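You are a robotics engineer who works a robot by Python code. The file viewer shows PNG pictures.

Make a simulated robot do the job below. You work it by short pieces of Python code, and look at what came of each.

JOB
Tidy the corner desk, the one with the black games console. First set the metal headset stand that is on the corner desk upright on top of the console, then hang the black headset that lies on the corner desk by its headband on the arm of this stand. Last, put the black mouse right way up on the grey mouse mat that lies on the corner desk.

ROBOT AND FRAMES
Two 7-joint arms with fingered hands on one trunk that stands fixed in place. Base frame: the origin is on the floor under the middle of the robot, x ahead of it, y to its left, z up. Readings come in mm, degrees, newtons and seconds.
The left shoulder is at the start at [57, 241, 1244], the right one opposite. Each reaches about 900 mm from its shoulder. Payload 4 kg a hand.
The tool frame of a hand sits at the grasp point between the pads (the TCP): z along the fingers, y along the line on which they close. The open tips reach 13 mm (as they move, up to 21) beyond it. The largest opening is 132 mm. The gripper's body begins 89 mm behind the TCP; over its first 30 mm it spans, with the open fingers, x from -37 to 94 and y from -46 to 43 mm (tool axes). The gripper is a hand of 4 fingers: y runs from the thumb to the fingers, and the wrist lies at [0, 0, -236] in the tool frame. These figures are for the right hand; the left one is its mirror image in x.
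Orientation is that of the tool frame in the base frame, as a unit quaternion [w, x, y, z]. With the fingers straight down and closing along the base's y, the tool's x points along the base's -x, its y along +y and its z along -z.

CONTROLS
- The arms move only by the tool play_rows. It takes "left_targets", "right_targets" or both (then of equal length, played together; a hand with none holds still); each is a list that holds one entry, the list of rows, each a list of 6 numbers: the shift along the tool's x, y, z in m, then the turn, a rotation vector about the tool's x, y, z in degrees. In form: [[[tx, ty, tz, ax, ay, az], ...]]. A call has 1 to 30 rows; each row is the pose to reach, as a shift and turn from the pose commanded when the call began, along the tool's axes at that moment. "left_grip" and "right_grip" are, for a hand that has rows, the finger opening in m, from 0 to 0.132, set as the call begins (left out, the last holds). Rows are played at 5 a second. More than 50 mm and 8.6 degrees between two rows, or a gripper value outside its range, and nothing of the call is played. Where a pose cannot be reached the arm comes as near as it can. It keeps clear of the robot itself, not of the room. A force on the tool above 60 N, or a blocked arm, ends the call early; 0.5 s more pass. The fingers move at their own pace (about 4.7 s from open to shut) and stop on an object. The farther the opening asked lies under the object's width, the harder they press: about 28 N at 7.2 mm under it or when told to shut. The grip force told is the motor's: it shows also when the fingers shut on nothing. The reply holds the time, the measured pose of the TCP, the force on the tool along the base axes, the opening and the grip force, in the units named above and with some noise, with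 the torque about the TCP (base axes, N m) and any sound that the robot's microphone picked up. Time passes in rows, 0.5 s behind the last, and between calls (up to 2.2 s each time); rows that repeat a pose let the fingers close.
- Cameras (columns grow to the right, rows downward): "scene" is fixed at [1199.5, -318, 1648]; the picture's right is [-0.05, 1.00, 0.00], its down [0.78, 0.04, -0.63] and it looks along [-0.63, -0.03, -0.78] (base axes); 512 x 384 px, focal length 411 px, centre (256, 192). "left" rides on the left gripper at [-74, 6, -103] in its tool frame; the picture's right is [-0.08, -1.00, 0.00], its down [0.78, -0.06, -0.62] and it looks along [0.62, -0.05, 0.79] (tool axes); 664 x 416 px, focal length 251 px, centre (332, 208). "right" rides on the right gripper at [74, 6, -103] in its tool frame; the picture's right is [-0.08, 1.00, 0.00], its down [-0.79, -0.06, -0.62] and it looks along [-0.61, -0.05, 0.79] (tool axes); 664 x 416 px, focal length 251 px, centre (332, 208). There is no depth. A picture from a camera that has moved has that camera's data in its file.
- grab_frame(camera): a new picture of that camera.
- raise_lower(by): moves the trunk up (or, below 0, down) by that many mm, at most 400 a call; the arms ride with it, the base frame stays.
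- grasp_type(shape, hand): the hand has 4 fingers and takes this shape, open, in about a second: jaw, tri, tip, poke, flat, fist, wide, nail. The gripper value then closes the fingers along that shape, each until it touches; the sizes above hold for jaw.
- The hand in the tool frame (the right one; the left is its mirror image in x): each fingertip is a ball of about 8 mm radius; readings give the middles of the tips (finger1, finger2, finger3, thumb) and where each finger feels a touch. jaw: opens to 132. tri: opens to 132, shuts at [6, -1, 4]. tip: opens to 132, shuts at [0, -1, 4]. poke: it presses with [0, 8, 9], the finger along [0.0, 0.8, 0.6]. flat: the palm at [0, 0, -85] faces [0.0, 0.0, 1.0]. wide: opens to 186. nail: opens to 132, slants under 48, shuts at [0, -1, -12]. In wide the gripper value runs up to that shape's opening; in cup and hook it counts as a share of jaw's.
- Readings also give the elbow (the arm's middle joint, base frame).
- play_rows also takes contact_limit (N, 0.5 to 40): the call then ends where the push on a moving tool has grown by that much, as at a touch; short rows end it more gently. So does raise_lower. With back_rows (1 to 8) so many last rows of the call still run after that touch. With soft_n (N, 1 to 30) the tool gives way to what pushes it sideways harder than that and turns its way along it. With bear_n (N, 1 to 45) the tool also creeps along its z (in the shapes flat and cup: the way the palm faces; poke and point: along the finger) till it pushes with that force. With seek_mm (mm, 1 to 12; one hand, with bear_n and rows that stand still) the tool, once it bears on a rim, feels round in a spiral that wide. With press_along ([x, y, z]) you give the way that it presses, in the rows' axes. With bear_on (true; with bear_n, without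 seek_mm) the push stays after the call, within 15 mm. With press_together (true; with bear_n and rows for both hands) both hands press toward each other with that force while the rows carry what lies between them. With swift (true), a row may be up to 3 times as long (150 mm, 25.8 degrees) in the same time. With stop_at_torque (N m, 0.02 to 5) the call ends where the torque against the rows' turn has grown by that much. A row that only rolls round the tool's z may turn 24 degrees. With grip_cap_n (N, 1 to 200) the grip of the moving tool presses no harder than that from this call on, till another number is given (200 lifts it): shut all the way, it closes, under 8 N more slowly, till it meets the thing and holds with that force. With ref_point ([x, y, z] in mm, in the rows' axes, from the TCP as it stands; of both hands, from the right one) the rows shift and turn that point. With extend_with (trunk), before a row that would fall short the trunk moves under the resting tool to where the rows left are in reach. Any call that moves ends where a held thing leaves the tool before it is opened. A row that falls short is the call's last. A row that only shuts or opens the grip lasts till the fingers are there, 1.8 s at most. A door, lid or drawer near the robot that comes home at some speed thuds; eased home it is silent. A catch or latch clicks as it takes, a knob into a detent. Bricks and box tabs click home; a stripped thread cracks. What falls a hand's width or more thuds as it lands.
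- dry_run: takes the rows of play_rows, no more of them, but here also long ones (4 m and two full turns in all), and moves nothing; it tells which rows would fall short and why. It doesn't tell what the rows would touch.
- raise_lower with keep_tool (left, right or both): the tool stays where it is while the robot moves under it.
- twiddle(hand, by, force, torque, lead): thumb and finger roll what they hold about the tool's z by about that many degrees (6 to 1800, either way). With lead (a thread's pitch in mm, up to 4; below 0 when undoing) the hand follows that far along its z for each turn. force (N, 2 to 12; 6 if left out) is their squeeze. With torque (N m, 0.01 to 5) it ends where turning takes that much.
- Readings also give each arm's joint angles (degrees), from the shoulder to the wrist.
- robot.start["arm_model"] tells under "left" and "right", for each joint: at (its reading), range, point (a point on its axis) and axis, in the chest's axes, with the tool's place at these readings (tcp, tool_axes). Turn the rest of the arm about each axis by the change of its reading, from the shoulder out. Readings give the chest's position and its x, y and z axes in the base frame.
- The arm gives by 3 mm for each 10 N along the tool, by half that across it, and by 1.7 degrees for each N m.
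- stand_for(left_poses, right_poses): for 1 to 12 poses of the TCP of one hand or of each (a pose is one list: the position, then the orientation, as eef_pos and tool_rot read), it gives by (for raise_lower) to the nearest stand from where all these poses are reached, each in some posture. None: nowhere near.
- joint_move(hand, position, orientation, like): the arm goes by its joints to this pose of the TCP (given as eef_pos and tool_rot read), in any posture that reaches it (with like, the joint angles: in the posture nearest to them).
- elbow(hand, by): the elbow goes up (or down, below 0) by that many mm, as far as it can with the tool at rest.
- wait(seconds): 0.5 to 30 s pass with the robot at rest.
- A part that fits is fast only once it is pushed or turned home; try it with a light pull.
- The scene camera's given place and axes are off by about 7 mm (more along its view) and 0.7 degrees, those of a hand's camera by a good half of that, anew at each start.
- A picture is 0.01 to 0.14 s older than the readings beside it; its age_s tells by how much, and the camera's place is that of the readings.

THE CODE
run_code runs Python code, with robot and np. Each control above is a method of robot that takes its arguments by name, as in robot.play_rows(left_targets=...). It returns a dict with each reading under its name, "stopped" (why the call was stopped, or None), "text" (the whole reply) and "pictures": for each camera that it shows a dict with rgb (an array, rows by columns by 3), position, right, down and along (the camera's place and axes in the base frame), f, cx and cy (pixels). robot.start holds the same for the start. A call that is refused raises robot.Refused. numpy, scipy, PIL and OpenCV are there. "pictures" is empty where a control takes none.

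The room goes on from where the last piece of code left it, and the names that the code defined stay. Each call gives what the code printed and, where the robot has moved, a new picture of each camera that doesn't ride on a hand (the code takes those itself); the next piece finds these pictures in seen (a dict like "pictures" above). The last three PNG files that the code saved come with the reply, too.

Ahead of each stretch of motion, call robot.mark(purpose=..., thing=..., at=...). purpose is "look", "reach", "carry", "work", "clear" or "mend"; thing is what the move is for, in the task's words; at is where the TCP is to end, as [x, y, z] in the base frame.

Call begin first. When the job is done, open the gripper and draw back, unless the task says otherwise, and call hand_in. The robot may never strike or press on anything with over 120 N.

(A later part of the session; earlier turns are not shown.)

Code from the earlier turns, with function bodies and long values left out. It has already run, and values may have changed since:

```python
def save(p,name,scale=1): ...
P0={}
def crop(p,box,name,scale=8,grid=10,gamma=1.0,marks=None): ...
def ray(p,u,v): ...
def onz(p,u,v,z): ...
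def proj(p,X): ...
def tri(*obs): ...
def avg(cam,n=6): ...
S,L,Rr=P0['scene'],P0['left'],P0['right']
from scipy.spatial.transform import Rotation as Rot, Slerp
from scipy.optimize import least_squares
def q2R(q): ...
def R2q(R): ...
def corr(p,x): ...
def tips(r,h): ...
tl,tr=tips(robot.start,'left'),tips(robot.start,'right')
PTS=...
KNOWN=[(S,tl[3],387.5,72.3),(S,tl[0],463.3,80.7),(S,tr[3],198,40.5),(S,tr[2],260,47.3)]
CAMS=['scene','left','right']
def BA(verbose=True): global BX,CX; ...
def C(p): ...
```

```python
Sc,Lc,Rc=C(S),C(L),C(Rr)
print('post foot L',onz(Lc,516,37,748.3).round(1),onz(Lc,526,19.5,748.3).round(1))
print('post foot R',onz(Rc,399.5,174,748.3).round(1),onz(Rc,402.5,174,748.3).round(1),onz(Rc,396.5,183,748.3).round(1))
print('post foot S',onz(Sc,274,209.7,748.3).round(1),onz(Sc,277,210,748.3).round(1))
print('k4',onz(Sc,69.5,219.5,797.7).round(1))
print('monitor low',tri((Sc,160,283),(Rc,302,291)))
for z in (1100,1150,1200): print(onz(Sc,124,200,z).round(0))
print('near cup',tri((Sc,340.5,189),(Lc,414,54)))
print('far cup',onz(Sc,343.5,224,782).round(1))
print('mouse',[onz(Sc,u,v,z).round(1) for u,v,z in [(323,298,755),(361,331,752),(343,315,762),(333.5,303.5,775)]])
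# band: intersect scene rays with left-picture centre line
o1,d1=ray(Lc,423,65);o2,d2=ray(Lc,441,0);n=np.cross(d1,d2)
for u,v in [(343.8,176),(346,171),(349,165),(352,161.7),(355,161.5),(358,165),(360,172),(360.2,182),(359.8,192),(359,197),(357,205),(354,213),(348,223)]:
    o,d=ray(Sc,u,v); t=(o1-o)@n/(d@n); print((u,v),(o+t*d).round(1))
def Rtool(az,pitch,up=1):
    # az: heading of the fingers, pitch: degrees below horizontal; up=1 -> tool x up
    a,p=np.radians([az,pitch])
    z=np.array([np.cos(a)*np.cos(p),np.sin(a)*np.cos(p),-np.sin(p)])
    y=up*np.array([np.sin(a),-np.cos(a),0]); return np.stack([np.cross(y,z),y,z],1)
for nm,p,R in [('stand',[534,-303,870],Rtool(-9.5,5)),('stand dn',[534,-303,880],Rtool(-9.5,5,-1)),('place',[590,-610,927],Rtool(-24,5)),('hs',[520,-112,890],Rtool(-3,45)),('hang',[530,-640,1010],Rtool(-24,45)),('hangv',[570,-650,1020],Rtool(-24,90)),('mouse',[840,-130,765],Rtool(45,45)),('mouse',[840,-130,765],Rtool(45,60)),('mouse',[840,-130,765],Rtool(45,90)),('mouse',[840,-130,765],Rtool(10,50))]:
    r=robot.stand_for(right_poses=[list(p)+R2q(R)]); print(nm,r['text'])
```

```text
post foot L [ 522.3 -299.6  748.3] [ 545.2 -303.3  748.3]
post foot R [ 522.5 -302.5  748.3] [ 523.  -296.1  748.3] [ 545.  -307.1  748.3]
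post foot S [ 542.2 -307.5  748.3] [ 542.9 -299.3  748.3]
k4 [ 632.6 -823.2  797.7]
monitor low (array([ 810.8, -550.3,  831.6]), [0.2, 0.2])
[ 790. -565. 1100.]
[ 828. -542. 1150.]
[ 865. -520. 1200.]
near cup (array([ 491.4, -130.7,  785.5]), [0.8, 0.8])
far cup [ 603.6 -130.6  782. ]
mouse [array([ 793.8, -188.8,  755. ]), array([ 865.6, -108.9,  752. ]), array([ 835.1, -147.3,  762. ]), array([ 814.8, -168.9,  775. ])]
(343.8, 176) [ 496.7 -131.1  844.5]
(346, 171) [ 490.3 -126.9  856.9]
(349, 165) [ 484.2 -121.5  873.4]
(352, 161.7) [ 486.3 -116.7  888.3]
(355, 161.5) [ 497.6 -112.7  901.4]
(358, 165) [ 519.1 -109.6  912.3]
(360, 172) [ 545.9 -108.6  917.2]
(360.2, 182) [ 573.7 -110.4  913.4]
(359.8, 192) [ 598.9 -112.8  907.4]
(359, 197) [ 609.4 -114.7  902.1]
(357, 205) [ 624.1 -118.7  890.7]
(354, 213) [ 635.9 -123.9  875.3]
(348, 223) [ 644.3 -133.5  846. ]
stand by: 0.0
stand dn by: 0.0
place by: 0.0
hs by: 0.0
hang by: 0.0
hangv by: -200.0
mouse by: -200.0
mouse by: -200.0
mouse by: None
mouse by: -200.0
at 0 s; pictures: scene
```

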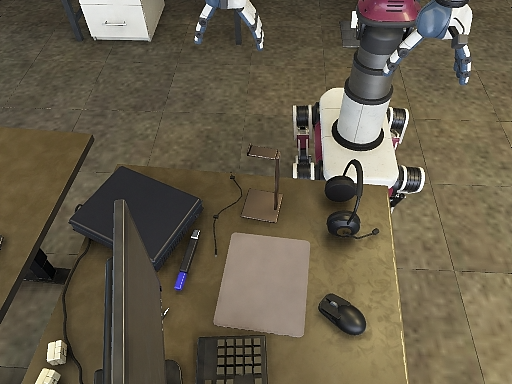

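```python
AM=robot.start['arm_model']
st=robot.start
def FK(h,q,state=None,full=False):
    state=state or st
    m=AM[h]; R=np.eye(3); t=np.zeros(3); pts=[]
    for i in range(7):
        a=np.array(m['axis'][i]);a/=np.linalg.norm(a); p=np.array(m['point'][i])
        pts.append(R@p+t)
        Ri=Rot.from_rotvec(a*np.radians(q[i]-m['at'][i])).as_matrix()
        t=t+R@(p-Ri@p); R=R@Ri
    Cc=np.array(state['chest axes']).T; cp=np.array(state['chest position'])
    P=Cc@(R@np.array(m['tcp'])+t)+cp; Rt=Cc@R@np.array(m['tool_axes']).T
    if full: return P,Rt,np.array(pts)@Cc.T+cp
    return P,Rt
print(FK('right',st['right_joint angles'],full=True))
def IK(h,P,R,q0,w=0.02,state=None):
    rg=np.array(AM[h]['range'])
    def f(q):
        p,r=FK(h,q,state); return np.concatenate([p-P,np.degrees(Rot.from_matrix(r@R.T).as_rotvec())*4,w*(q-q0)])
    s=least_squares(f,np.clip(q0,rg[:,0]+1,rg[:,1]-1),bounds=(rg[:,0],rg[:,1]))
    return s.x,np.linalg.norm(s.fun[:6])
rng=np.random.default_rng(0); rg=np.array(AM['right']['range'])
for nm,p,R in [('pre up',[440,-288,880],Rtool(-9.3,3)),('pre dn',[440,-288,880],Rtool(-9.3,3,-1))]:
    print(nm)
    for i in range(10):
        q0=np.array(st['right_joint angles']) if i==0 else rng.uniform(rg[:,0],rg[:,1])
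        q,e=IK('right',np.array(p,float),R,q0)
        if e<2: print(i,q.round(0),FK('right',q,full=True)[2][3].round(0))
```

```text
(array([ 311.30810241, -428.97409217, 1111.72462263]), array([[-1.00008064e+00,  1.53074742e-03, -8.60029821e-04],
       [ 1.53372810e-03,  9.99999611e-01, -2.83149981e-04],
       [ 8.59851262e-04, -2.04839546e-04, -1.00008100e+00]]), array([[  56.22592   , -169.908     , 1243.372     ],
       [  56.19752   , -240.908     , 1243.372     ],
       [ 108.94193795, -211.49375352, 1326.79547733],
       [ 250.0086086 , -167.36242807, 1518.60834373],
       [ 285.62054571, -257.26998725, 1475.60769712],
       [ 311.50973885, -428.95440927, 1348.11472755],
       [ 311.54297996, -428.95903906, 1293.09161719]]))
pre up
4 [ 47.  55.  64. 120. -56.  98.  32.] [ 201. -507. 1079.]
5 [ 44.  56.  66. 120. -56.  97.  31.] [ 195. -509. 1077.]
6 [-14.  47. 138. 120. -73.  61.  15.] [  12. -478.  997.]
pre dn
2 [155. 147. -23. 120. 101. -44.   9.] [ -52. -418.  968.]
5 [  70.   40.   31.  120.  141. -115.   48.] [ 301. -451. 1121.]
6 [155. 147. -23. 120. 101. -44.   9.] [ -52. -418.  968.]
7 [  24.   58.   91.  120.  -63.   86. -155.] [ 135. -516. 1051.]
8 [  70.   40.   31.  120.  141. -115.   48.] [ 301. -451. 1121.]
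at 0 s; pictures: none, as the robot has not moved
```

```python
q0=np.array(st['right_joint angles']); q1=np.array([47,55,64,120,-56,98,32.])
for s in np.linspace(0,1,9):
    P,R,pts=FK('right',q0+(q1-q0)*s,full=True); print(round(s,2),P.round(0),'x',R[:,0].round(2),'z',R[:,2].round(2),'elb',pts[3].round(0),'wr',pts[5].round(0))
CMD={h:(np.array(st[h+'_eef_pos']),q2R(st[h+'_tool_rot'])) for h in ['left','right']}
def rows_of(h,poses):
    P0_,R0=CMD[h]; rows=[]
    for P,R in poses:
        rows.append([float(v) for v in list(R0.T@(np.array(P)-P0_)/1000)+list(np.degrees(Rot.from_matrix(R0.T@R).as_rotvec()))])
    return rows
def steps(h,poses):
    ps=[CMD[h]]+list(poses)
    return max(np.linalg.norm(np.array(a[0])-b[0]) for a,b in zip(ps,ps[1:])).round(1),max(np.degrees(Rot.from_matrix(a[1].T@b[1]).magnitude()) for a,b in zip(ps,ps[1:])).round(1)
def dry(h,poses):
    print('steps',len(poses),steps(h,poses)); r=robot.dry_run(**{h+'_targets':[rows_of(h,poses)]}); print(r['text']); return r
def brief(r,h='right'):
    print('stopped',r['stopped'],'| t',r.get('clock'))
    for k in ['eef_pos','tool_rot','contact_force','wrist_torque','width','grip_force','fingertips','joint angles','elbow']: print(' ',k,r.get(h+'_'+k))
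def play(h,poses,grip=None,**kw):
    global st
    a={h+'_targets':[rows_of(h,poses)]}
    if grip is not None: a[h+'_grip']=grip
    r=robot.play_rows(**a,**kw); st=r
    if r['stopped'] is None and not any(k in kw for k in ('bear_n','soft_n')): CMD[h]=(np.array(poses[-1][0],float),poses[-1][1])
    else: CMD[h]=(np.array(r[h+'_eef_pos']),q2R(r[h+'_tool_rot']))
    return r
def bez(ctrl,s):
    c=[np.array(x,float) for x in ctrl]
    while len(c)>1: c=[a+(b-a)*s for a,b in zip(c,c[1:])]
    return c[0]
def ease(n,k=0.2):
    t=(np.arange(n)+0.5)/n; v=np.minimum(1,np.minimum(t,1-t)/k); s=np.cumsum(v); return s/s[-1]
def track(h,poses,q=None):
    q=np.array(st[h+'_joint angles']) if q is None else q
    for i,(P,R) in enumerate(poses):
        q,e=IK(h,np.array(P),R,q,w=0.05)
        if i%3==2 or i==len(poses)-1: print(i,np.round(P),q.round(0),round(e,1),FK(h,q,full=True)[2][3].round(0))
    return q
AZ=-9.3
post=np.array([533.6,-303.3,875.]); Rg=Rtool(AZ,3)
pre=post-Rg[:,2]*100
for az0 in (180,-180):
    path=[(bez([CMD['right'][0],[370,-420,1040],[390,-300,900],pre],s),Rtool(az0+(AZ-az0)*s,90-87*s**2)) for s in ease(30,0.08)]
    dry('right',path); track('right',path)
```

```text
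0.0 [ 311. -429. 1112.] x [-1.  0.  0.] z [-0. -0. -1.] elb [ 250. -167. 1519.] wr [ 312. -429. 1348.]
0.12 [ 313. -326. 1006.] x [-0.98  0.03  0.17] z [-0.15  0.37 -0.92] elb [ 315. -215. 1469.] wr [ 349. -414. 1223.]
0.25 [ 293. -214.  946.] x [-0.93  0.07  0.36] z [-0.21  0.7  -0.68] elb [ 361. -262. 1403.] wr [ 343. -379. 1107.]
0.38 [ 284. -114.  931.] x [-0.82  0.12  0.56] z [-0.12  0.92 -0.37] elb [ 384. -308. 1327.] wr [ 312. -333. 1018.]
0.5 [303. -50. 942.] x [-0.65  0.14  0.75] z [ 0.13  0.99 -0.08] elb [ 382. -352. 1250.] wr [ 272. -284.  960.]
0.62 [350. -36. 953.] x [-0.45  0.13  0.88] z [0.47 0.88 0.11] elb [ 358. -394. 1182.] wr [ 240. -244.  928.]
0.75 [405. -77. 945.] x [-0.25  0.09  0.96] z [0.78 0.61 0.14] elb [ 316. -434. 1127.] wr [ 221. -221.  911.]
0.88 [ 443. -166.  918.] x [-0.08  0.03  1.  ] z [0.97 0.24 0.07] elb [ 262. -472. 1092.] wr [ 214. -223.  901.]
1.0 [ 445. -288.  886.] x [ 0.03 -0.01  1.  ] z [ 0.99 -0.16 -0.03] elb [ 203. -506. 1080.] wr [ 212. -249.  893.]
steps 30 (np.float64(13.1), np.float64(9.1))
right hand would fall short: row 28, 29, 30 (row 28: the arm would meet the robot's body; short by 3.0 mm and 177.0 degrees; another posture of the arm reaches the last pose; with extend_with the robot looks for a place from which the rows are in reach)
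right fingertips at the last pose, as now bent (base frame): [[429.0, -360.0, 903.0], [428.0, -360.0, 880.0], [427.0, -360.0, 857.0], [451.0, -213.0, 880.0]]
2 [ 323. -426. 1097.] [ 145.  -17.  -57.  129. -129.   55.   19.] 0.0 [ 270. -163. 1502.]
5 [ 339. -416. 1069.] [ 137.  -19.  -56.  127. -123.   57.   39.] 0.0 [ 300. -154. 1470.]
8 [ 354. -400. 1039.] [ 131.  -18.  -56.  124. -119.   62.   59.] 0.0 [ 326. -156. 1440.]
11 [ 367. -381. 1007.] [ 126.  -15.  -54.  121. -113.   66.   78.] 0.0 [ 346. -174. 1418.]
14 [ 378. -360.  977.] [ 123.  -10.  -50.  121. -105.   69.   90.] 0.0 [ 359. -206. 1404.]
17 [ 390. -338.  947.] [121.  -2. -45. 124. -91.  71.  95.] 0.0 [ 367. -252. 1392.]
20 [ 401. -319.  922.] [117.   8. -36. 130. -71.  75.  90.] 0.0 [ 370. -309. 1368.]
23 [ 413. -303.  901.] [108.  20. -21. 134. -49.  89.  78.] 0.0 [ 371. -367. 1305.]
26 [ 426. -291.  886.] [ 89.  26.   2. 129. -31. 112.  68.] 0.0 [ 363. -393. 1201.]
29 [ 435. -287.  880.] [ 69.  41.  32. 121. -41. 115.  47.] 0.0 [ 295. -455. 1117.]
steps 30 (np.float64(13.1), np.float64(8.6))
right hand would fall short: row 15, 16, 17, 18, 19, 20, 21, 22, 23, 24, 25, 26, 27, 28, 29, 30 (row 15: the arm would meet the robot's body; short by 12.0 mm and 6.0 degrees; another posture of the arm reaches the last pose; with extend_with the robot looks for a place from which the rows are in reach)
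right fingertips at the last pose, as now bent (base frame): [[429.0, -360.0, 903.0], [428.0, -360.0, 880.0], [427.0, -360.0, 857.0], [451.0, -213.0, 880.0]]
2 [ 323. -426. 1097.] [ 149.  -14.  -53.  129. -135.   50.    0.] 0.0 [ 252. -179. 1520.]
5 [ 339. -416. 1069.] [ 148.  -13.  -45.  128. -136.   44.  -11.] 0.0 [ 261. -188. 1515.]
8 [ 354. -400. 1039.] [ 145.  -13.  -37.  128. -139.   37.  -20.] 0.0 [ 275. -180. 1502.]
11 [ 367. -381. 1007.] [ 142.  -17.  -29.  128. -141.   28.  -28.] 0.0 [ 288. -155. 1483.]
14 [ 378. -360.  977.] [ 139.  -23.  -21.  130. -145.   16.  -30.] 0.0 [ 295. -117. 1459.]
17 [ 390. -338.  947.] [136. -23.  -7. 133. -97. -11. -85.] 0.8 [ 305. -110. 1443.]
20 [ 401. -319.  922.] [ 126.  -23.    2.  136. -122.  -39.  -65.] 0.0 [ 332. -106. 1399.]
23 [ 413. -303.  901.] [ 110.  -23.    3.  136. -131.  -73.  -61.] 0.0 [ 365. -105. 1312.]
26 [ 426. -291.  886.] [  89.  -23.   -7.  129. -139. -103.  -58.] 0.0 [ 372. -110. 1200.]
29 [ 435. -287.  880.] [  78.  -23.  -17.  121. -142. -115.  -55.] 5.4 [ 360. -115. 1140.]
at 0 s; pictures: scene
```

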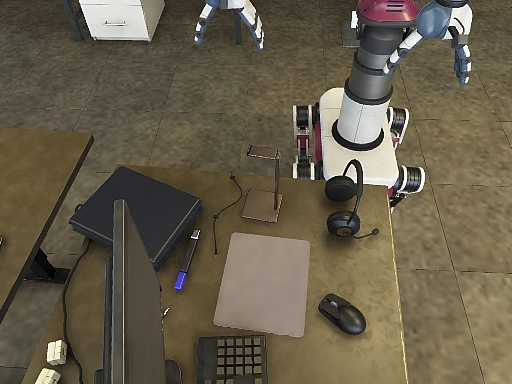

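```python
def rows_of(h,poses):
    P0_,R0=CMD[h]; rows=[]; prev=np.zeros(3)
    for P,R in poses:
        v=np.degrees(Rot.from_matrix(R0.T@R).as_rotvec()); n=np.linalg.norm(v)
        if n>90:
            w=v*(n-360)/n
            if np.linalg.norm(w-prev)<np.linalg.norm(v-prev): v=w
        prev=v
        rows.append([float(x) for x in list(R0.T@(np.array(P)-P0_)/1000)+list(v)])
    return rows
R0=CMD['right'][1]
Rg=Rtool(AZ,5); post=np.array([533.6,-303.3,885.]); pre=post-Rg[:,2]*80
v=Rot.from_matrix(R0.T@Rg).as_rotvec(); n=np.linalg.norm(v); print(np.degrees(v),np.degrees(n))
v2=v*(n-2*np.pi)/n
path=[(bez([CMD['right'][0],[340,-350,1000],[380,-278,900],pre],s),R0@Rot.from_rotvec(v2*s).as_matrix()) for s in ease(27,0.15)]
dry('right',path); q=track('right',path)
```

```text
[ 116.74222629    9.36882986 -127.42258981] 173.06946225841816
steps 27 (np.float64(17.9), np.float64(8.1))
every row is in reach
right fingertips at the last pose, as now bent (base frame): [[450.0, -364.0, 915.0], [448.0, -364.0, 892.0], [446.0, -363.0, 869.0], [471.0, -216.0, 892.0]]
2 [ 316. -418. 1096.] [ 148.  -13.  -56.  129. -131.   56.   12.] 0.0 [ 260. -190. 1517.]
5 [ 328. -389. 1055.] [ 144.   -2.  -53.  129. -122.   61.   20.] 0.0 [ 278. -256. 1506.]
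8 [ 342. -361. 1015.] [ 141.   12.  -49.  130. -111.   63.   23.] 0.0 [ 288. -335. 1481.]
11 [ 357. -336.  979.] [136.  27. -42. 131. -98.  66.  24.] 0.0 [ 285. -417. 1432.]
14 [ 375. -316.  948.] [127.  44. -30. 131. -86.  69.  22.] 0.0 [ 265. -489. 1360.]
17 [ 396. -300.  923.] [109.  58.  -9. 129. -76.  75.  22.] 0.0 [ 237. -533. 1270.]
20 [ 419. -291.  904.] [ 85.  56.  16. 127. -63.  90.  27.] 0.0 [ 252. -520. 1191.]
23 [ 444. -289.  894.] [ 72.  50.  34. 124. -48. 103.  37.] 0.0 [ 268. -492. 1140.]
26 [ 455. -290.  892.] [ 69.  48.  40. 123. -42. 106.  41.] 0.0 [ 272. -483. 1127.]
at 0 s; pictures: scene
```

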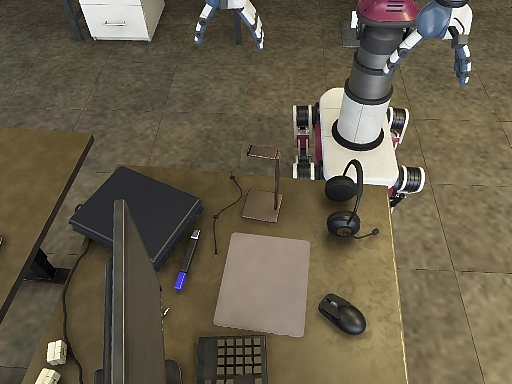

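```python
robot.mark(purpose='reach',thing='metal headset stand',at=[float(x) for x in post])
r=play('right',path,grip=0.06); brief(r); print(r['pictures'].keys())
def shot(cam):
    p=robot.grab_frame(camera=cam)['pictures'][cam]; p['cam']=cam; return p
R1=shot('right'); S1=shot('scene'); save(R1,'a.png',2); save(S1,'b.png',2)
print(r['text'])
```

```text
stopped None | t 5.7
  eef_pos [453.9, -289.0, 891.9]
  tool_rot [0.053, 0.734, -0.06, 0.674]
  contact_force [-0.7, -0.3, -0.3]
  wrist_torque [0.03, 0.02, 0.05]
  width 60.0
  grip_force 0.1
  fingertips [[22.7, 38.0, 5.1], [0.6, 37.8, 5.0], [-23.2, 37.6, 5.1], [0.0, -39.8, 2.5]]
  joint angles [66.4, 49.1, 42.8, 122.8, -43.8, 105.4, 39.9]
  elbow [264.4, -487.7, 1117.1]
dict_keys([])
clock: 5.7
left_eef_pos: [460.6, -8.6, 1138.8]
left_tool_rot: [0.001, 0.0, 1.0, 0.0]
left_contact_force: [1.1, -0.7, 0.3]
left_wrist_torque: [0.0, -0.01, -0.01]
left_width: 131.7
left_grip_force: 0.0
left_shape: jaw
left_fingertips: [[-22.5, 74.1, 4.7], [-0.4, 73.7, 5.2], [23.0, 73.8, 4.7], [0.6, -75.5, 3.3]]
left_joint angles: [128.3, 10.7, 67.0, 94.6, 126.0, 75.1, -18.5]
left_elbow: [337.4, 277.0, 1439.7]
right_eef_pos: [453.9, -289.0, 891.9]
right_tool_rot: [0.053, 0.734, -0.06, 0.674]
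right_contact_force: [-0.7, -0.3, -0.3]
right_wrist_torque: [0.03, 0.02, 0.05]
right_width: 60.0
right_grip_force: 0.1
right_shape: jaw
right_fingertips: [[22.7, 38.0, 5.1], [0.6, 37.8, 5.0], [-23.2, 37.6, 5.1], [0.0, -39.8, 2.5]]
right_joint angles: [66.4, 49.1, 42.8, 122.8, -43.8, 105.4, 39.9]
right_elbow: [264.4, -487.7, 1117.1]
right joints allow a turn about the tool's z of: [140.0, -220.0]
trunk travel left (down, up): [-255.0, 96.0]
chest position: [36.4, 0.3, 1243.9]
chest axes: [[0.9996, 0.0, -0.0265], [0.0, 1.0, 0.0], [0.0265, 0.0, 0.9996]]
at 6 s; pictures: scene, a.png, b.png
```

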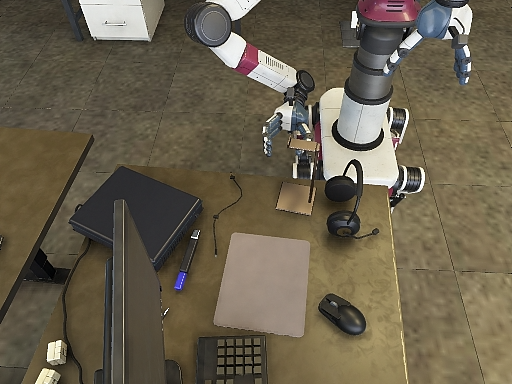

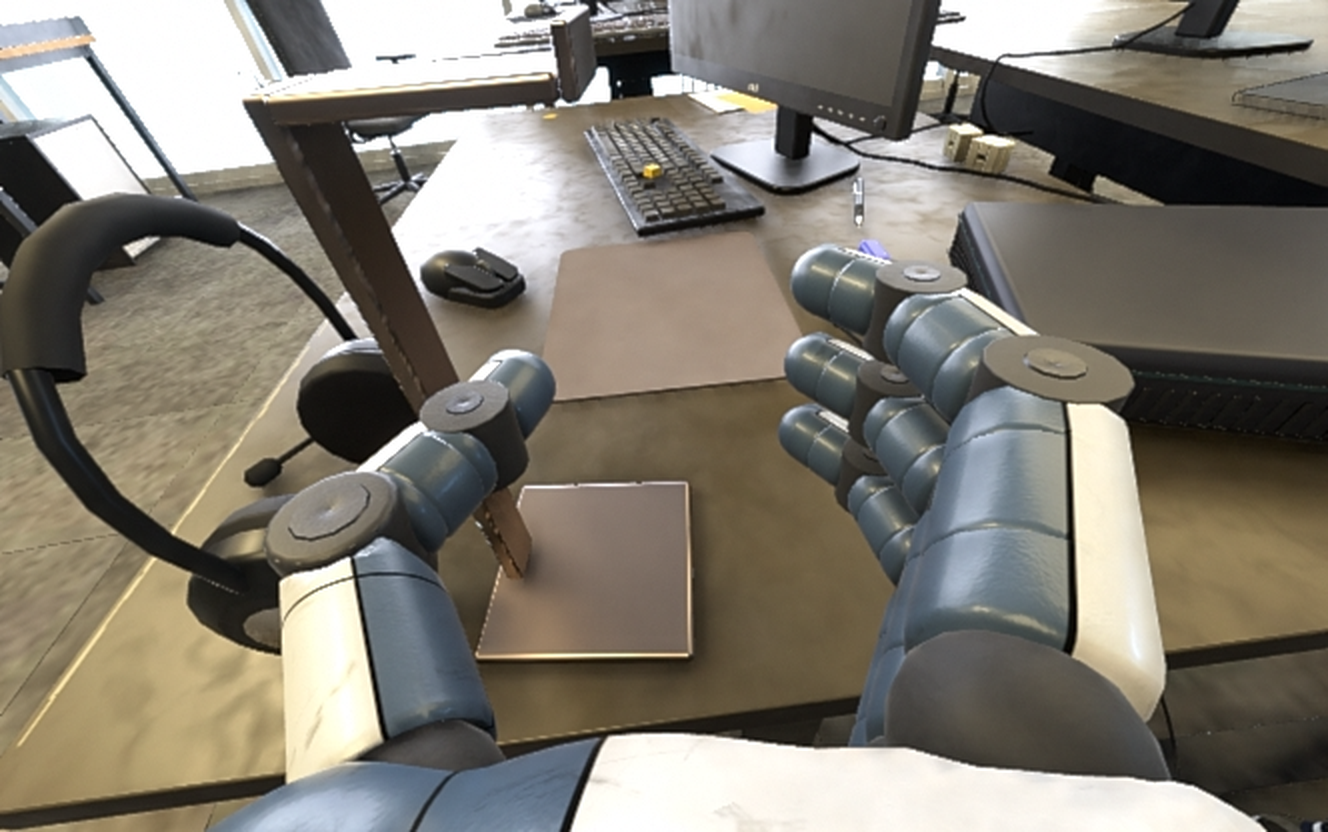

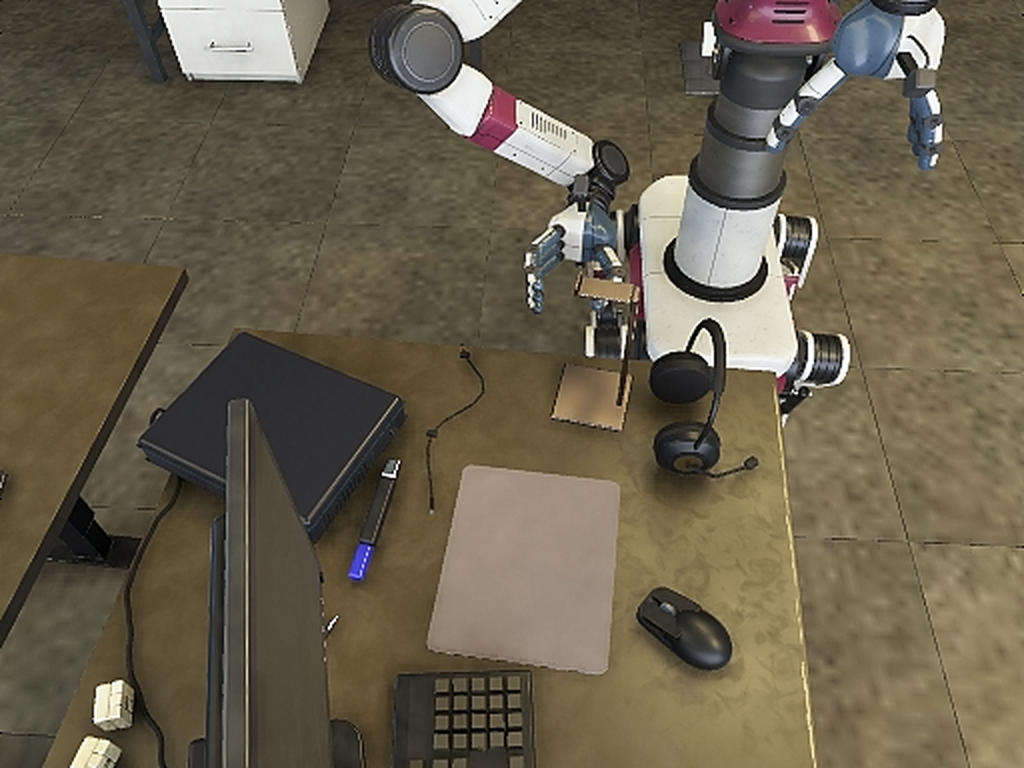

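```python
R1b=shot('right'); S1b=shot('scene'); L1=shot('left')
print(np.abs(R1b['rgb'].astype(float)-R1['rgb']).mean())
# clearance of the planned fingertips from the old stand position
oldpts=np.array([[533,-303,z] for z in range(750,960,10)]+[[518+(507-518)*s,-306-62*s,956] for s in np.linspace(0,1,8)])
hp=np.array([[x,y,z] for x in(-40,40) for y in(-85,82) for z in(-138,13)]+[[94,6,-100]])
print('min clearance',min(np.linalg.norm((P+hp@R.T)[:,None]-oldpts[None],axis=2).min() for P,R in path))
crop(S1b,(255,120,395,250),'a.png',8,gamma=0.7)
crop(R1b,(0,0,380,350),'b.png',3.5,grid=20,gamma=0.7)
crop(L1,(370,0,664,150),'c.png',4.5,gamma=0.7)
```

```text
10.488596211770158
min clearance 51.55508577727094
at 6 s; pictures: a.png, b.png, c.png
```

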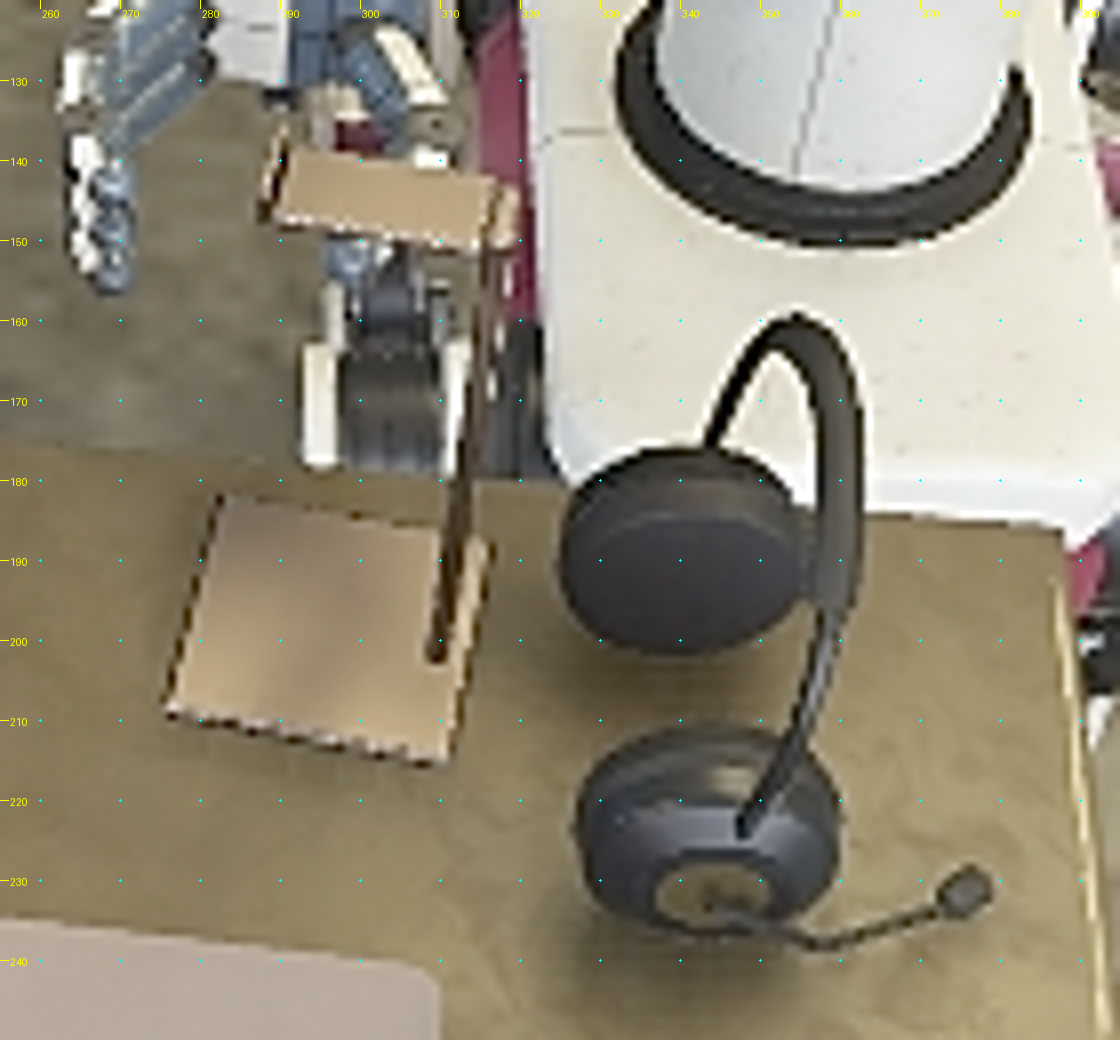

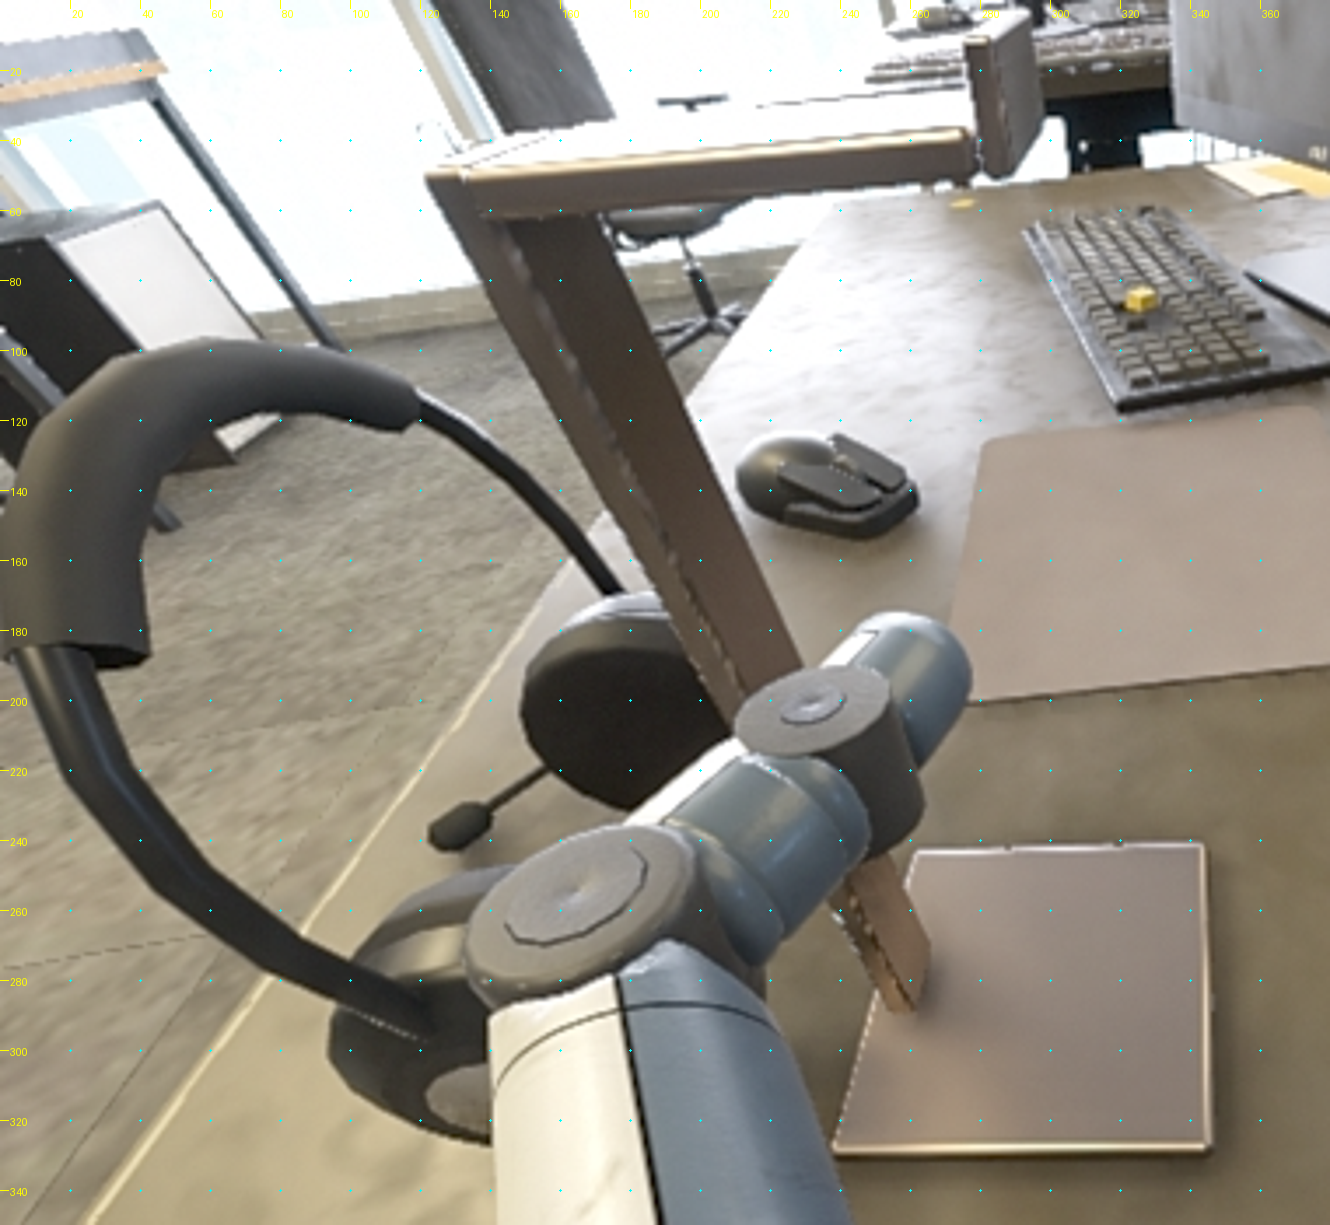

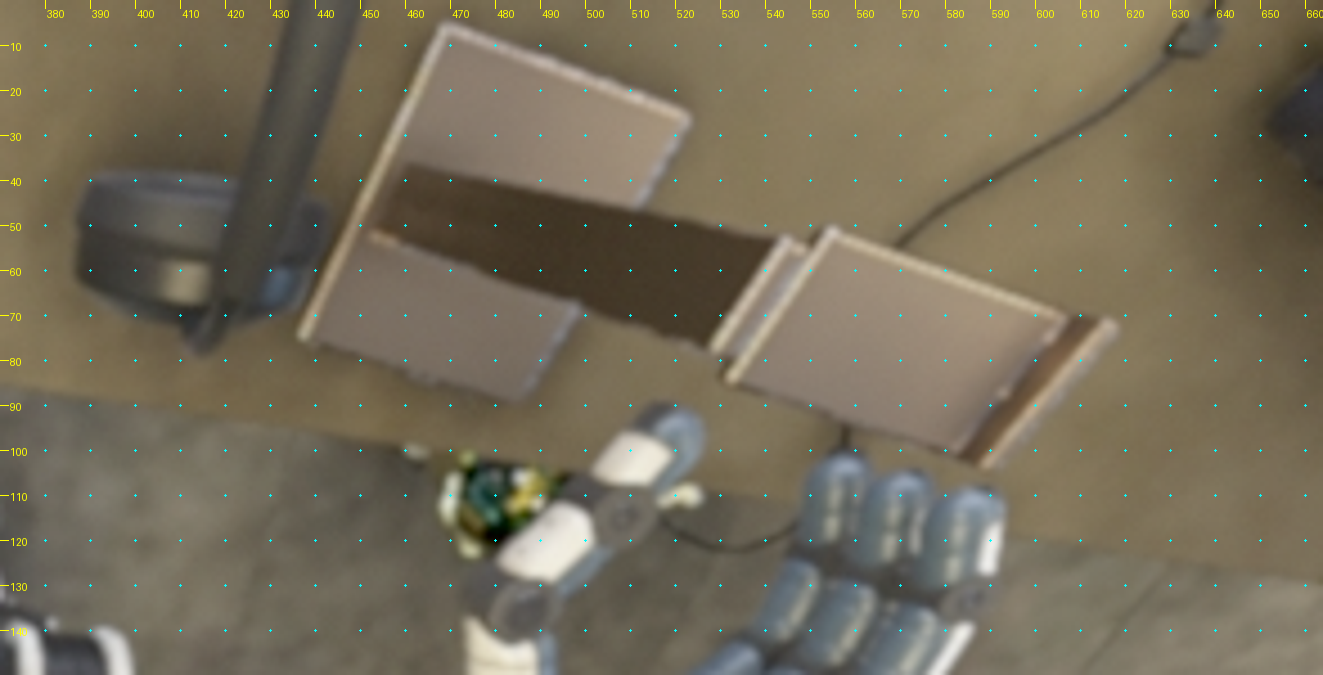

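```python
R1=R1b;S1=S1b
PTS.update({
'nb1':([(S1,282.5,181.7),(R1,346,327.5),(L1,485,89)],'base'),
'nb2':([(S1,316.7,187.5),(R1,238,327.3),(L1,437,75)],'base'),
'nb3':([(S1,275.7,208.7),(R1,344,240.7),(L1,523,26)],'base'),
'nb4':([(S1,311.3,215.3),(R1,261,242.8),(L1,468.5,5.5)],'base'),
'nptn':([(S1,319.8,143.5),(R1,122,50.5),(L1,528.5,78)],None),
'nant':([(S1,291,138.5),(R1,276,37.5),(L1,583,100.5)],'arm'),
'mic':([(S1,375.5,231.5),(R1,131.3,236)],None),
'padfar':([(S1,359,196.5),(R1,119,115.5)],None),
'padnear':([(R1,14,185),(L1,421.5,66.5)],None),
})
PTS['m3'][0].append((R1,376.5,115.3)); PTS['m4'][0].append((R1,280.5,125.3))
t1=tips(st,'right')
KNOWN+= [(L1,t1[3],519,96.5),(L1,t1[0],586,115),(S1,t1[2],268.5,153.5),(R1,t1[3],260,191.5)]
BA()
Sc,Lc,Rc=C(S1),C(L1),C(R1)
zb=BX['nb1'][2]
print('post foot L',onz(Lc,451.5,52.5,zb).round(1),onz(Lc,460,36,zb).round(1))
print('post foot R',onz(Rc,254,289,zb).round(1),onz(Rc,261.5,289,zb).round(1),onz(Rc,265.5,270,zb).round(1))
za=BX['nant'][2]
print('top L',[onz(Lc,u,v,za).round(1) for u,v in [(528.5,78),(544,52.5),(532,85),(554.5,50.5),(583,100.5),(607,70.5)]])
```

```text
{'scene': array([ 2.35, -1.31, -4.02, -0.6 , -0.52,  0.11]), 'left': array([ 0.14, -3.54,  0.5 , -0.15, -0.79,  0.14]), 'right': array([ 0.46,  3.41, -2.94, -0.06, -0.34, -0.06])}
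{'arm': np.float64(956.8), 'base': np.float64(748.0), 'con': np.float64(798.2), 'desk': np.float64(739.5), 'mat': np.float64(744.8)}
b1 [ 472.2 -379.7  748.1] [[-0.3, 0.1], [-0.3, 0.3], [-0.5, 0.0]]
b2 [ 488.5 -283.6  748. ] [[-0.1, 0.1], [-0.1, 0.2], [-0.2, 0.1]]
b3 [ 567.9 -395.7  747.8] [[0.2, -0.5], [0.4, 0.1], [0.3, 0.0]]
b4 [ 584.5 -299.4  748. ] [[0.1, 0.1], [-0.1, -0.1]]
c1 [ 430.7 -431.2  744.1] [[-0.1, 0.3], [0.2, 0.0], [0.1, 0.2]]
c2 [ 571.2 -463.9  744.5] [[0.1, 0.1], [-0.2, 0.3], [-0.1, 0.1]]
plug [ 690.9 -450.1  746.1] [[-0.1, -0.0], [0.1, -0.0]]
ant [ 508.6 -366.8  956.7] [[0.1, -0.2], [-0.0, 0.1]]
aft [ 539.2 -371.1  956.8] [[0.4, 0.1], [-0.3, -0.0]]
anr [ 519.6 -304.7  956.7] [[0.6, -0.1], [-0.4, 0.2], [-0.0, 0.1]]
afr [ 549.  -308.5  956.8] [[0.3, 0.0], [-0.2, -0.0]]
ptn [ 525.  -297.   956.4] [[0.9, -0.2], [-0.3, -0.3], [0.1, -0.0]]
ptf [ 547.3 -300.5  955.6] [[0.7, -0.1], [-0.1, -0.6], [0.2, -0.0]]
m1 [ 616.9 -416.1  744.8] [[0.1, -0.0], [-0.0, 0.0]]
m2 [ 635.7 -211.5  744.8] [[-0.1, 0.0], [0.1, 0.0]]
m3 [ 866.3 -438.9  744.8] [[-0.7, -0.2], [0.2, -0.4], [-0.6, -0.3]]
m4 [ 885.7 -233.4  744.9] [[0.3, 0.0], [0.1, 0.2], [0.4, 0.2]]
d1 [440.7  15.6 739.4] [[-0.2, 0.5], [0.3, 0.3], [0.1, 0.3]]
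d2 [ 389.1 -783.   739.5] [[-0.1, 0.2], [0.0, -0.1]]
k1 [ 446.8 -740.9  798.3] [[-0.9, -0.0], [0.5, -0.4]]
k2 [ 553.9 -504.5  798.2] [[0.1, 0.0], [-0.1, 0.0]]
k3 [ 740.2 -587.4  798.1] [[-0.0, -0.3], [0.1, 0.4]]
nb1 [ 442.8 -284.9  747.8] [[0.1, -0.0], [-0.2, -0.4], [0.2, 1.1]]
nb2 [ 461.4 -189.3  748.2] [[-0.3, 0.2], [0.1, 0.2], [-0.3, -0.3]]
nb3 [ 538.4 -302.6  747.9] [[0.0, -0.4], [0.0, -0.1], [0.0, -0.1]]
nb4 [ 557.4 -206.3  748.2] [[0.2, -0.0], [0.4, 0.2], [-0.3, -0.2]]
nptn [ 497. -204.  957.] [[0.4, 0.3], [0.1, -0.1], [-0.2, 0.2]]
nant [ 480.5 -272.9  956.8] [[0.1, -0.3], [0.2, -0.1], [-0.5, -0.4]]
mic [603.7 -41.3 753.2] [[0.7, -0.4], [0.3, -0.0]]
padfar [ 607.  -115.5  896.6] [[-1.2, 0.7], [-0.3, 0.0]]
padnear [ 493.7 -112.4  902.4] [[-0.3, 0.5], [1.7, -1.0]]
[-0.5 -0.6]
[-0.6  0.1]
[-0.5 -0.1]
[-0.7  0.3]
[-1.2  2.7]
[-1.9  0.1]
[0.2 0.6]
[2.2 1.7]
post foot L [ 495.7 -203.3  747.8] [ 518.9 -208.8  747.8]
post foot R [ 497.9 -201.2  747.8] [ 496.2 -208.9  747.8] [ 518.3 -212.3  747.8]
top L [array([ 497.1, -204.3,  956.8]), array([ 519.5, -207. ,  956.8]), array([ 491.1, -211.4,  956.8]), array([ 521.7, -215.9,  956.8]), array([ 480.2, -273.6,  956.8]), array([ 508.9, -278. ,  956.8])]
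at 6 s; pictures: none, as the robot has not moved
```

```python
AZ=-10.3; Rg=Rtool(AZ,4); post=np.array([507.5,-209,885.]); G=post-Rg[:,2]*2+Rg[:,1]*1
path=[(bez([CMD['right'][0],[452,-205,891],G-Rg[:,2]*70,G-Rg[:,2]*45,G],s),Rtool(-9.3-s,5-s)) for s in ease(12,0.25)]
for P,R in path:
    rel=R.T@(post-P); print(rel.round(1))
dry('right',path)
robot.mark(purpose='reach',thing='metal headset stand',at=[float(x) for x in G])
r=play('right',path,grip=0.042); brief(r)
R2=shot('right'); L2=shot('left'); save(R2,'a.png',2); crop(L2,(370,0,664,200),'c.png',4,gamma=0.7)
```

```text
[ -3.4 -82.8  40.4]
[ -2.9 -66.5  43.9]
[ -2.2 -44.9  49.3]
[ -1.4 -26.5  54.2]
[ -0.8 -14.5  56.3]
[-0.3 -7.3 55.2]
[-0.1 -3.4 50.2]
[ 0.  -1.6 41.3]
[ 0.  -1.1 28.3]
[ 0.  -1.  14.6]
[ 0.  -1.   5.3]
[ 0. -1.  2.]
steps 12 (np.float64(22.4), np.float64(0.2))
every row is in reach
right fingertips at the last pose, as now bent (base frame): [[505.0, -248.0, 908.0], [503.0, -247.0, 885.0], [502.0, -247.0, 862.0], [516.0, -170.0, 885.0]]
stopped None | t 8.6
  eef_pos [506.0, -209.1, 886.1]
  tool_rot [0.061, 0.728, -0.067, 0.68]
  contact_force [-0.1, -0.1, -0.4]
  wrist_torque [-0.01, -0.01, -0.01]
  width 41.7
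  grip_force 0.0
  fingertips [[22.1, 28.9, 5.9], [-0.3, 29.0, 6.2], [-23.0, 29.0, 6.1], [-0.5, -31.5, 3.1]]
  joint angles [54.0, 40.0, 65.4, 113.9, -41.9, 100.8, 27.5]
  elbow [273.8, -436.9, 1063.0]
at 9 s; pictures: scene, a.png, c.png
```

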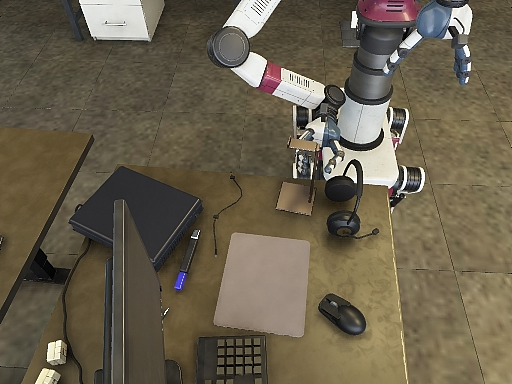

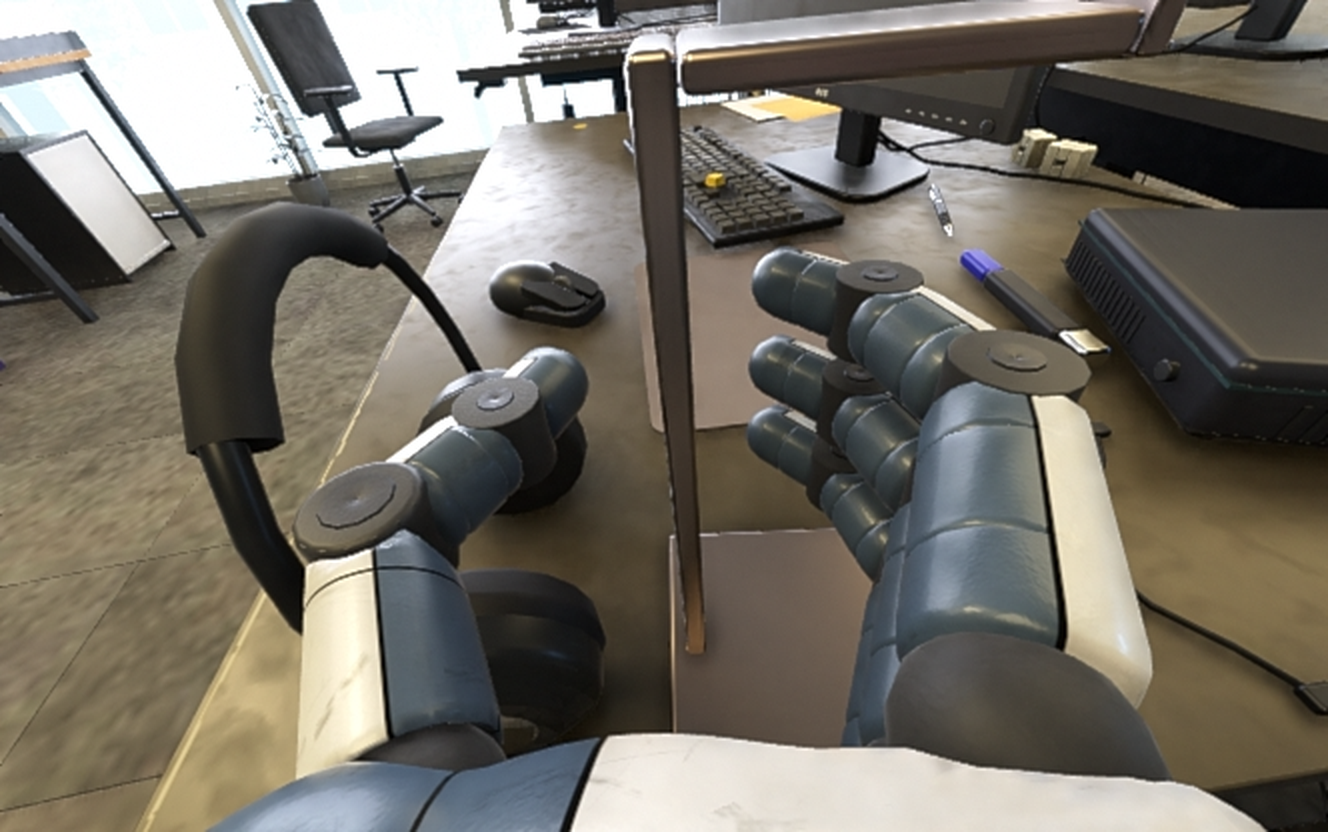

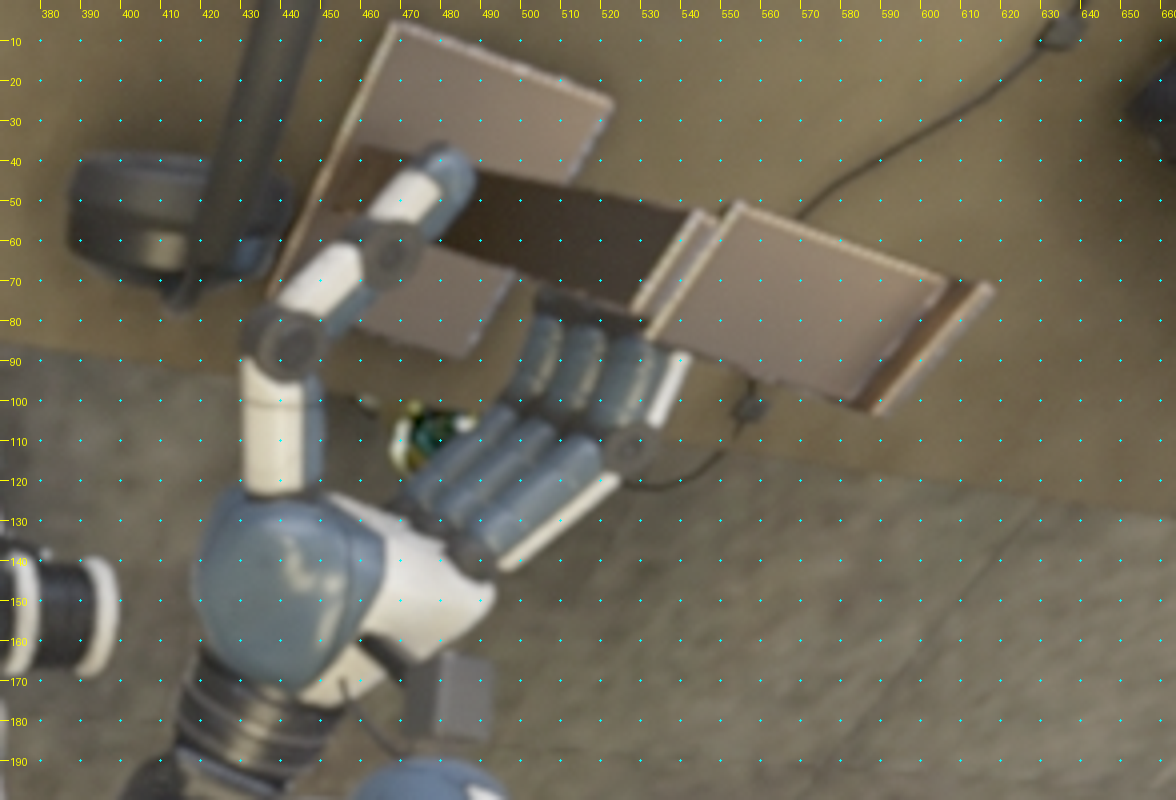

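```python
print(tri((C(R2),314,27),(C(R1),122,50.5),(C(L1),528.5,78)))
print(tri((C(R2),344,327),(C(R1),254,289),(C(L1),451.5,52.5)))
r=play('right',[CMD['right']],grip=0.0); brief(r)
print([ (k,v) for k,v in r.items() if 'touch' in k or 'sound' in k])
R3=shot('right'); save(R3,'a.png',2)
```

```text
(array([ 496.9, -204.6,  957.2]), [0.9, 0.5, 0.5])
(array([ 495.2, -202.7,  749.8]), [1.8, 1.3, 0.7])
stopped None | t 10.8
  eef_pos [506.2, -208.9, 886.0]
  tool_rot [0.061, 0.728, -0.068, 0.68]
  contact_force [-0.1, 0.1, 0.1]
  wrist_torque [0.08, 0.01, -0.05]
  width 7.1
  grip_force 27.6
  fingertips [[23.1, 8.7, 4.7], [-0.5, 9.4, 4.4], [-23.2, 9.0, 3.5], [-0.4, -11.1, 2.2]]
  joint angles [54.0, 39.9, 65.4, 113.9, -41.9, 100.7, 27.6]
  elbow [273.8, -436.9, 1063.0]
[('right_touch', [[23.9, 3.4, 5.0], [0.4, 3.7, 3.4], [-22.3, 4.6, 3.5], [-0.6, -3.6, 2.9]])]
at 11 s; pictures: scene, a.png
```

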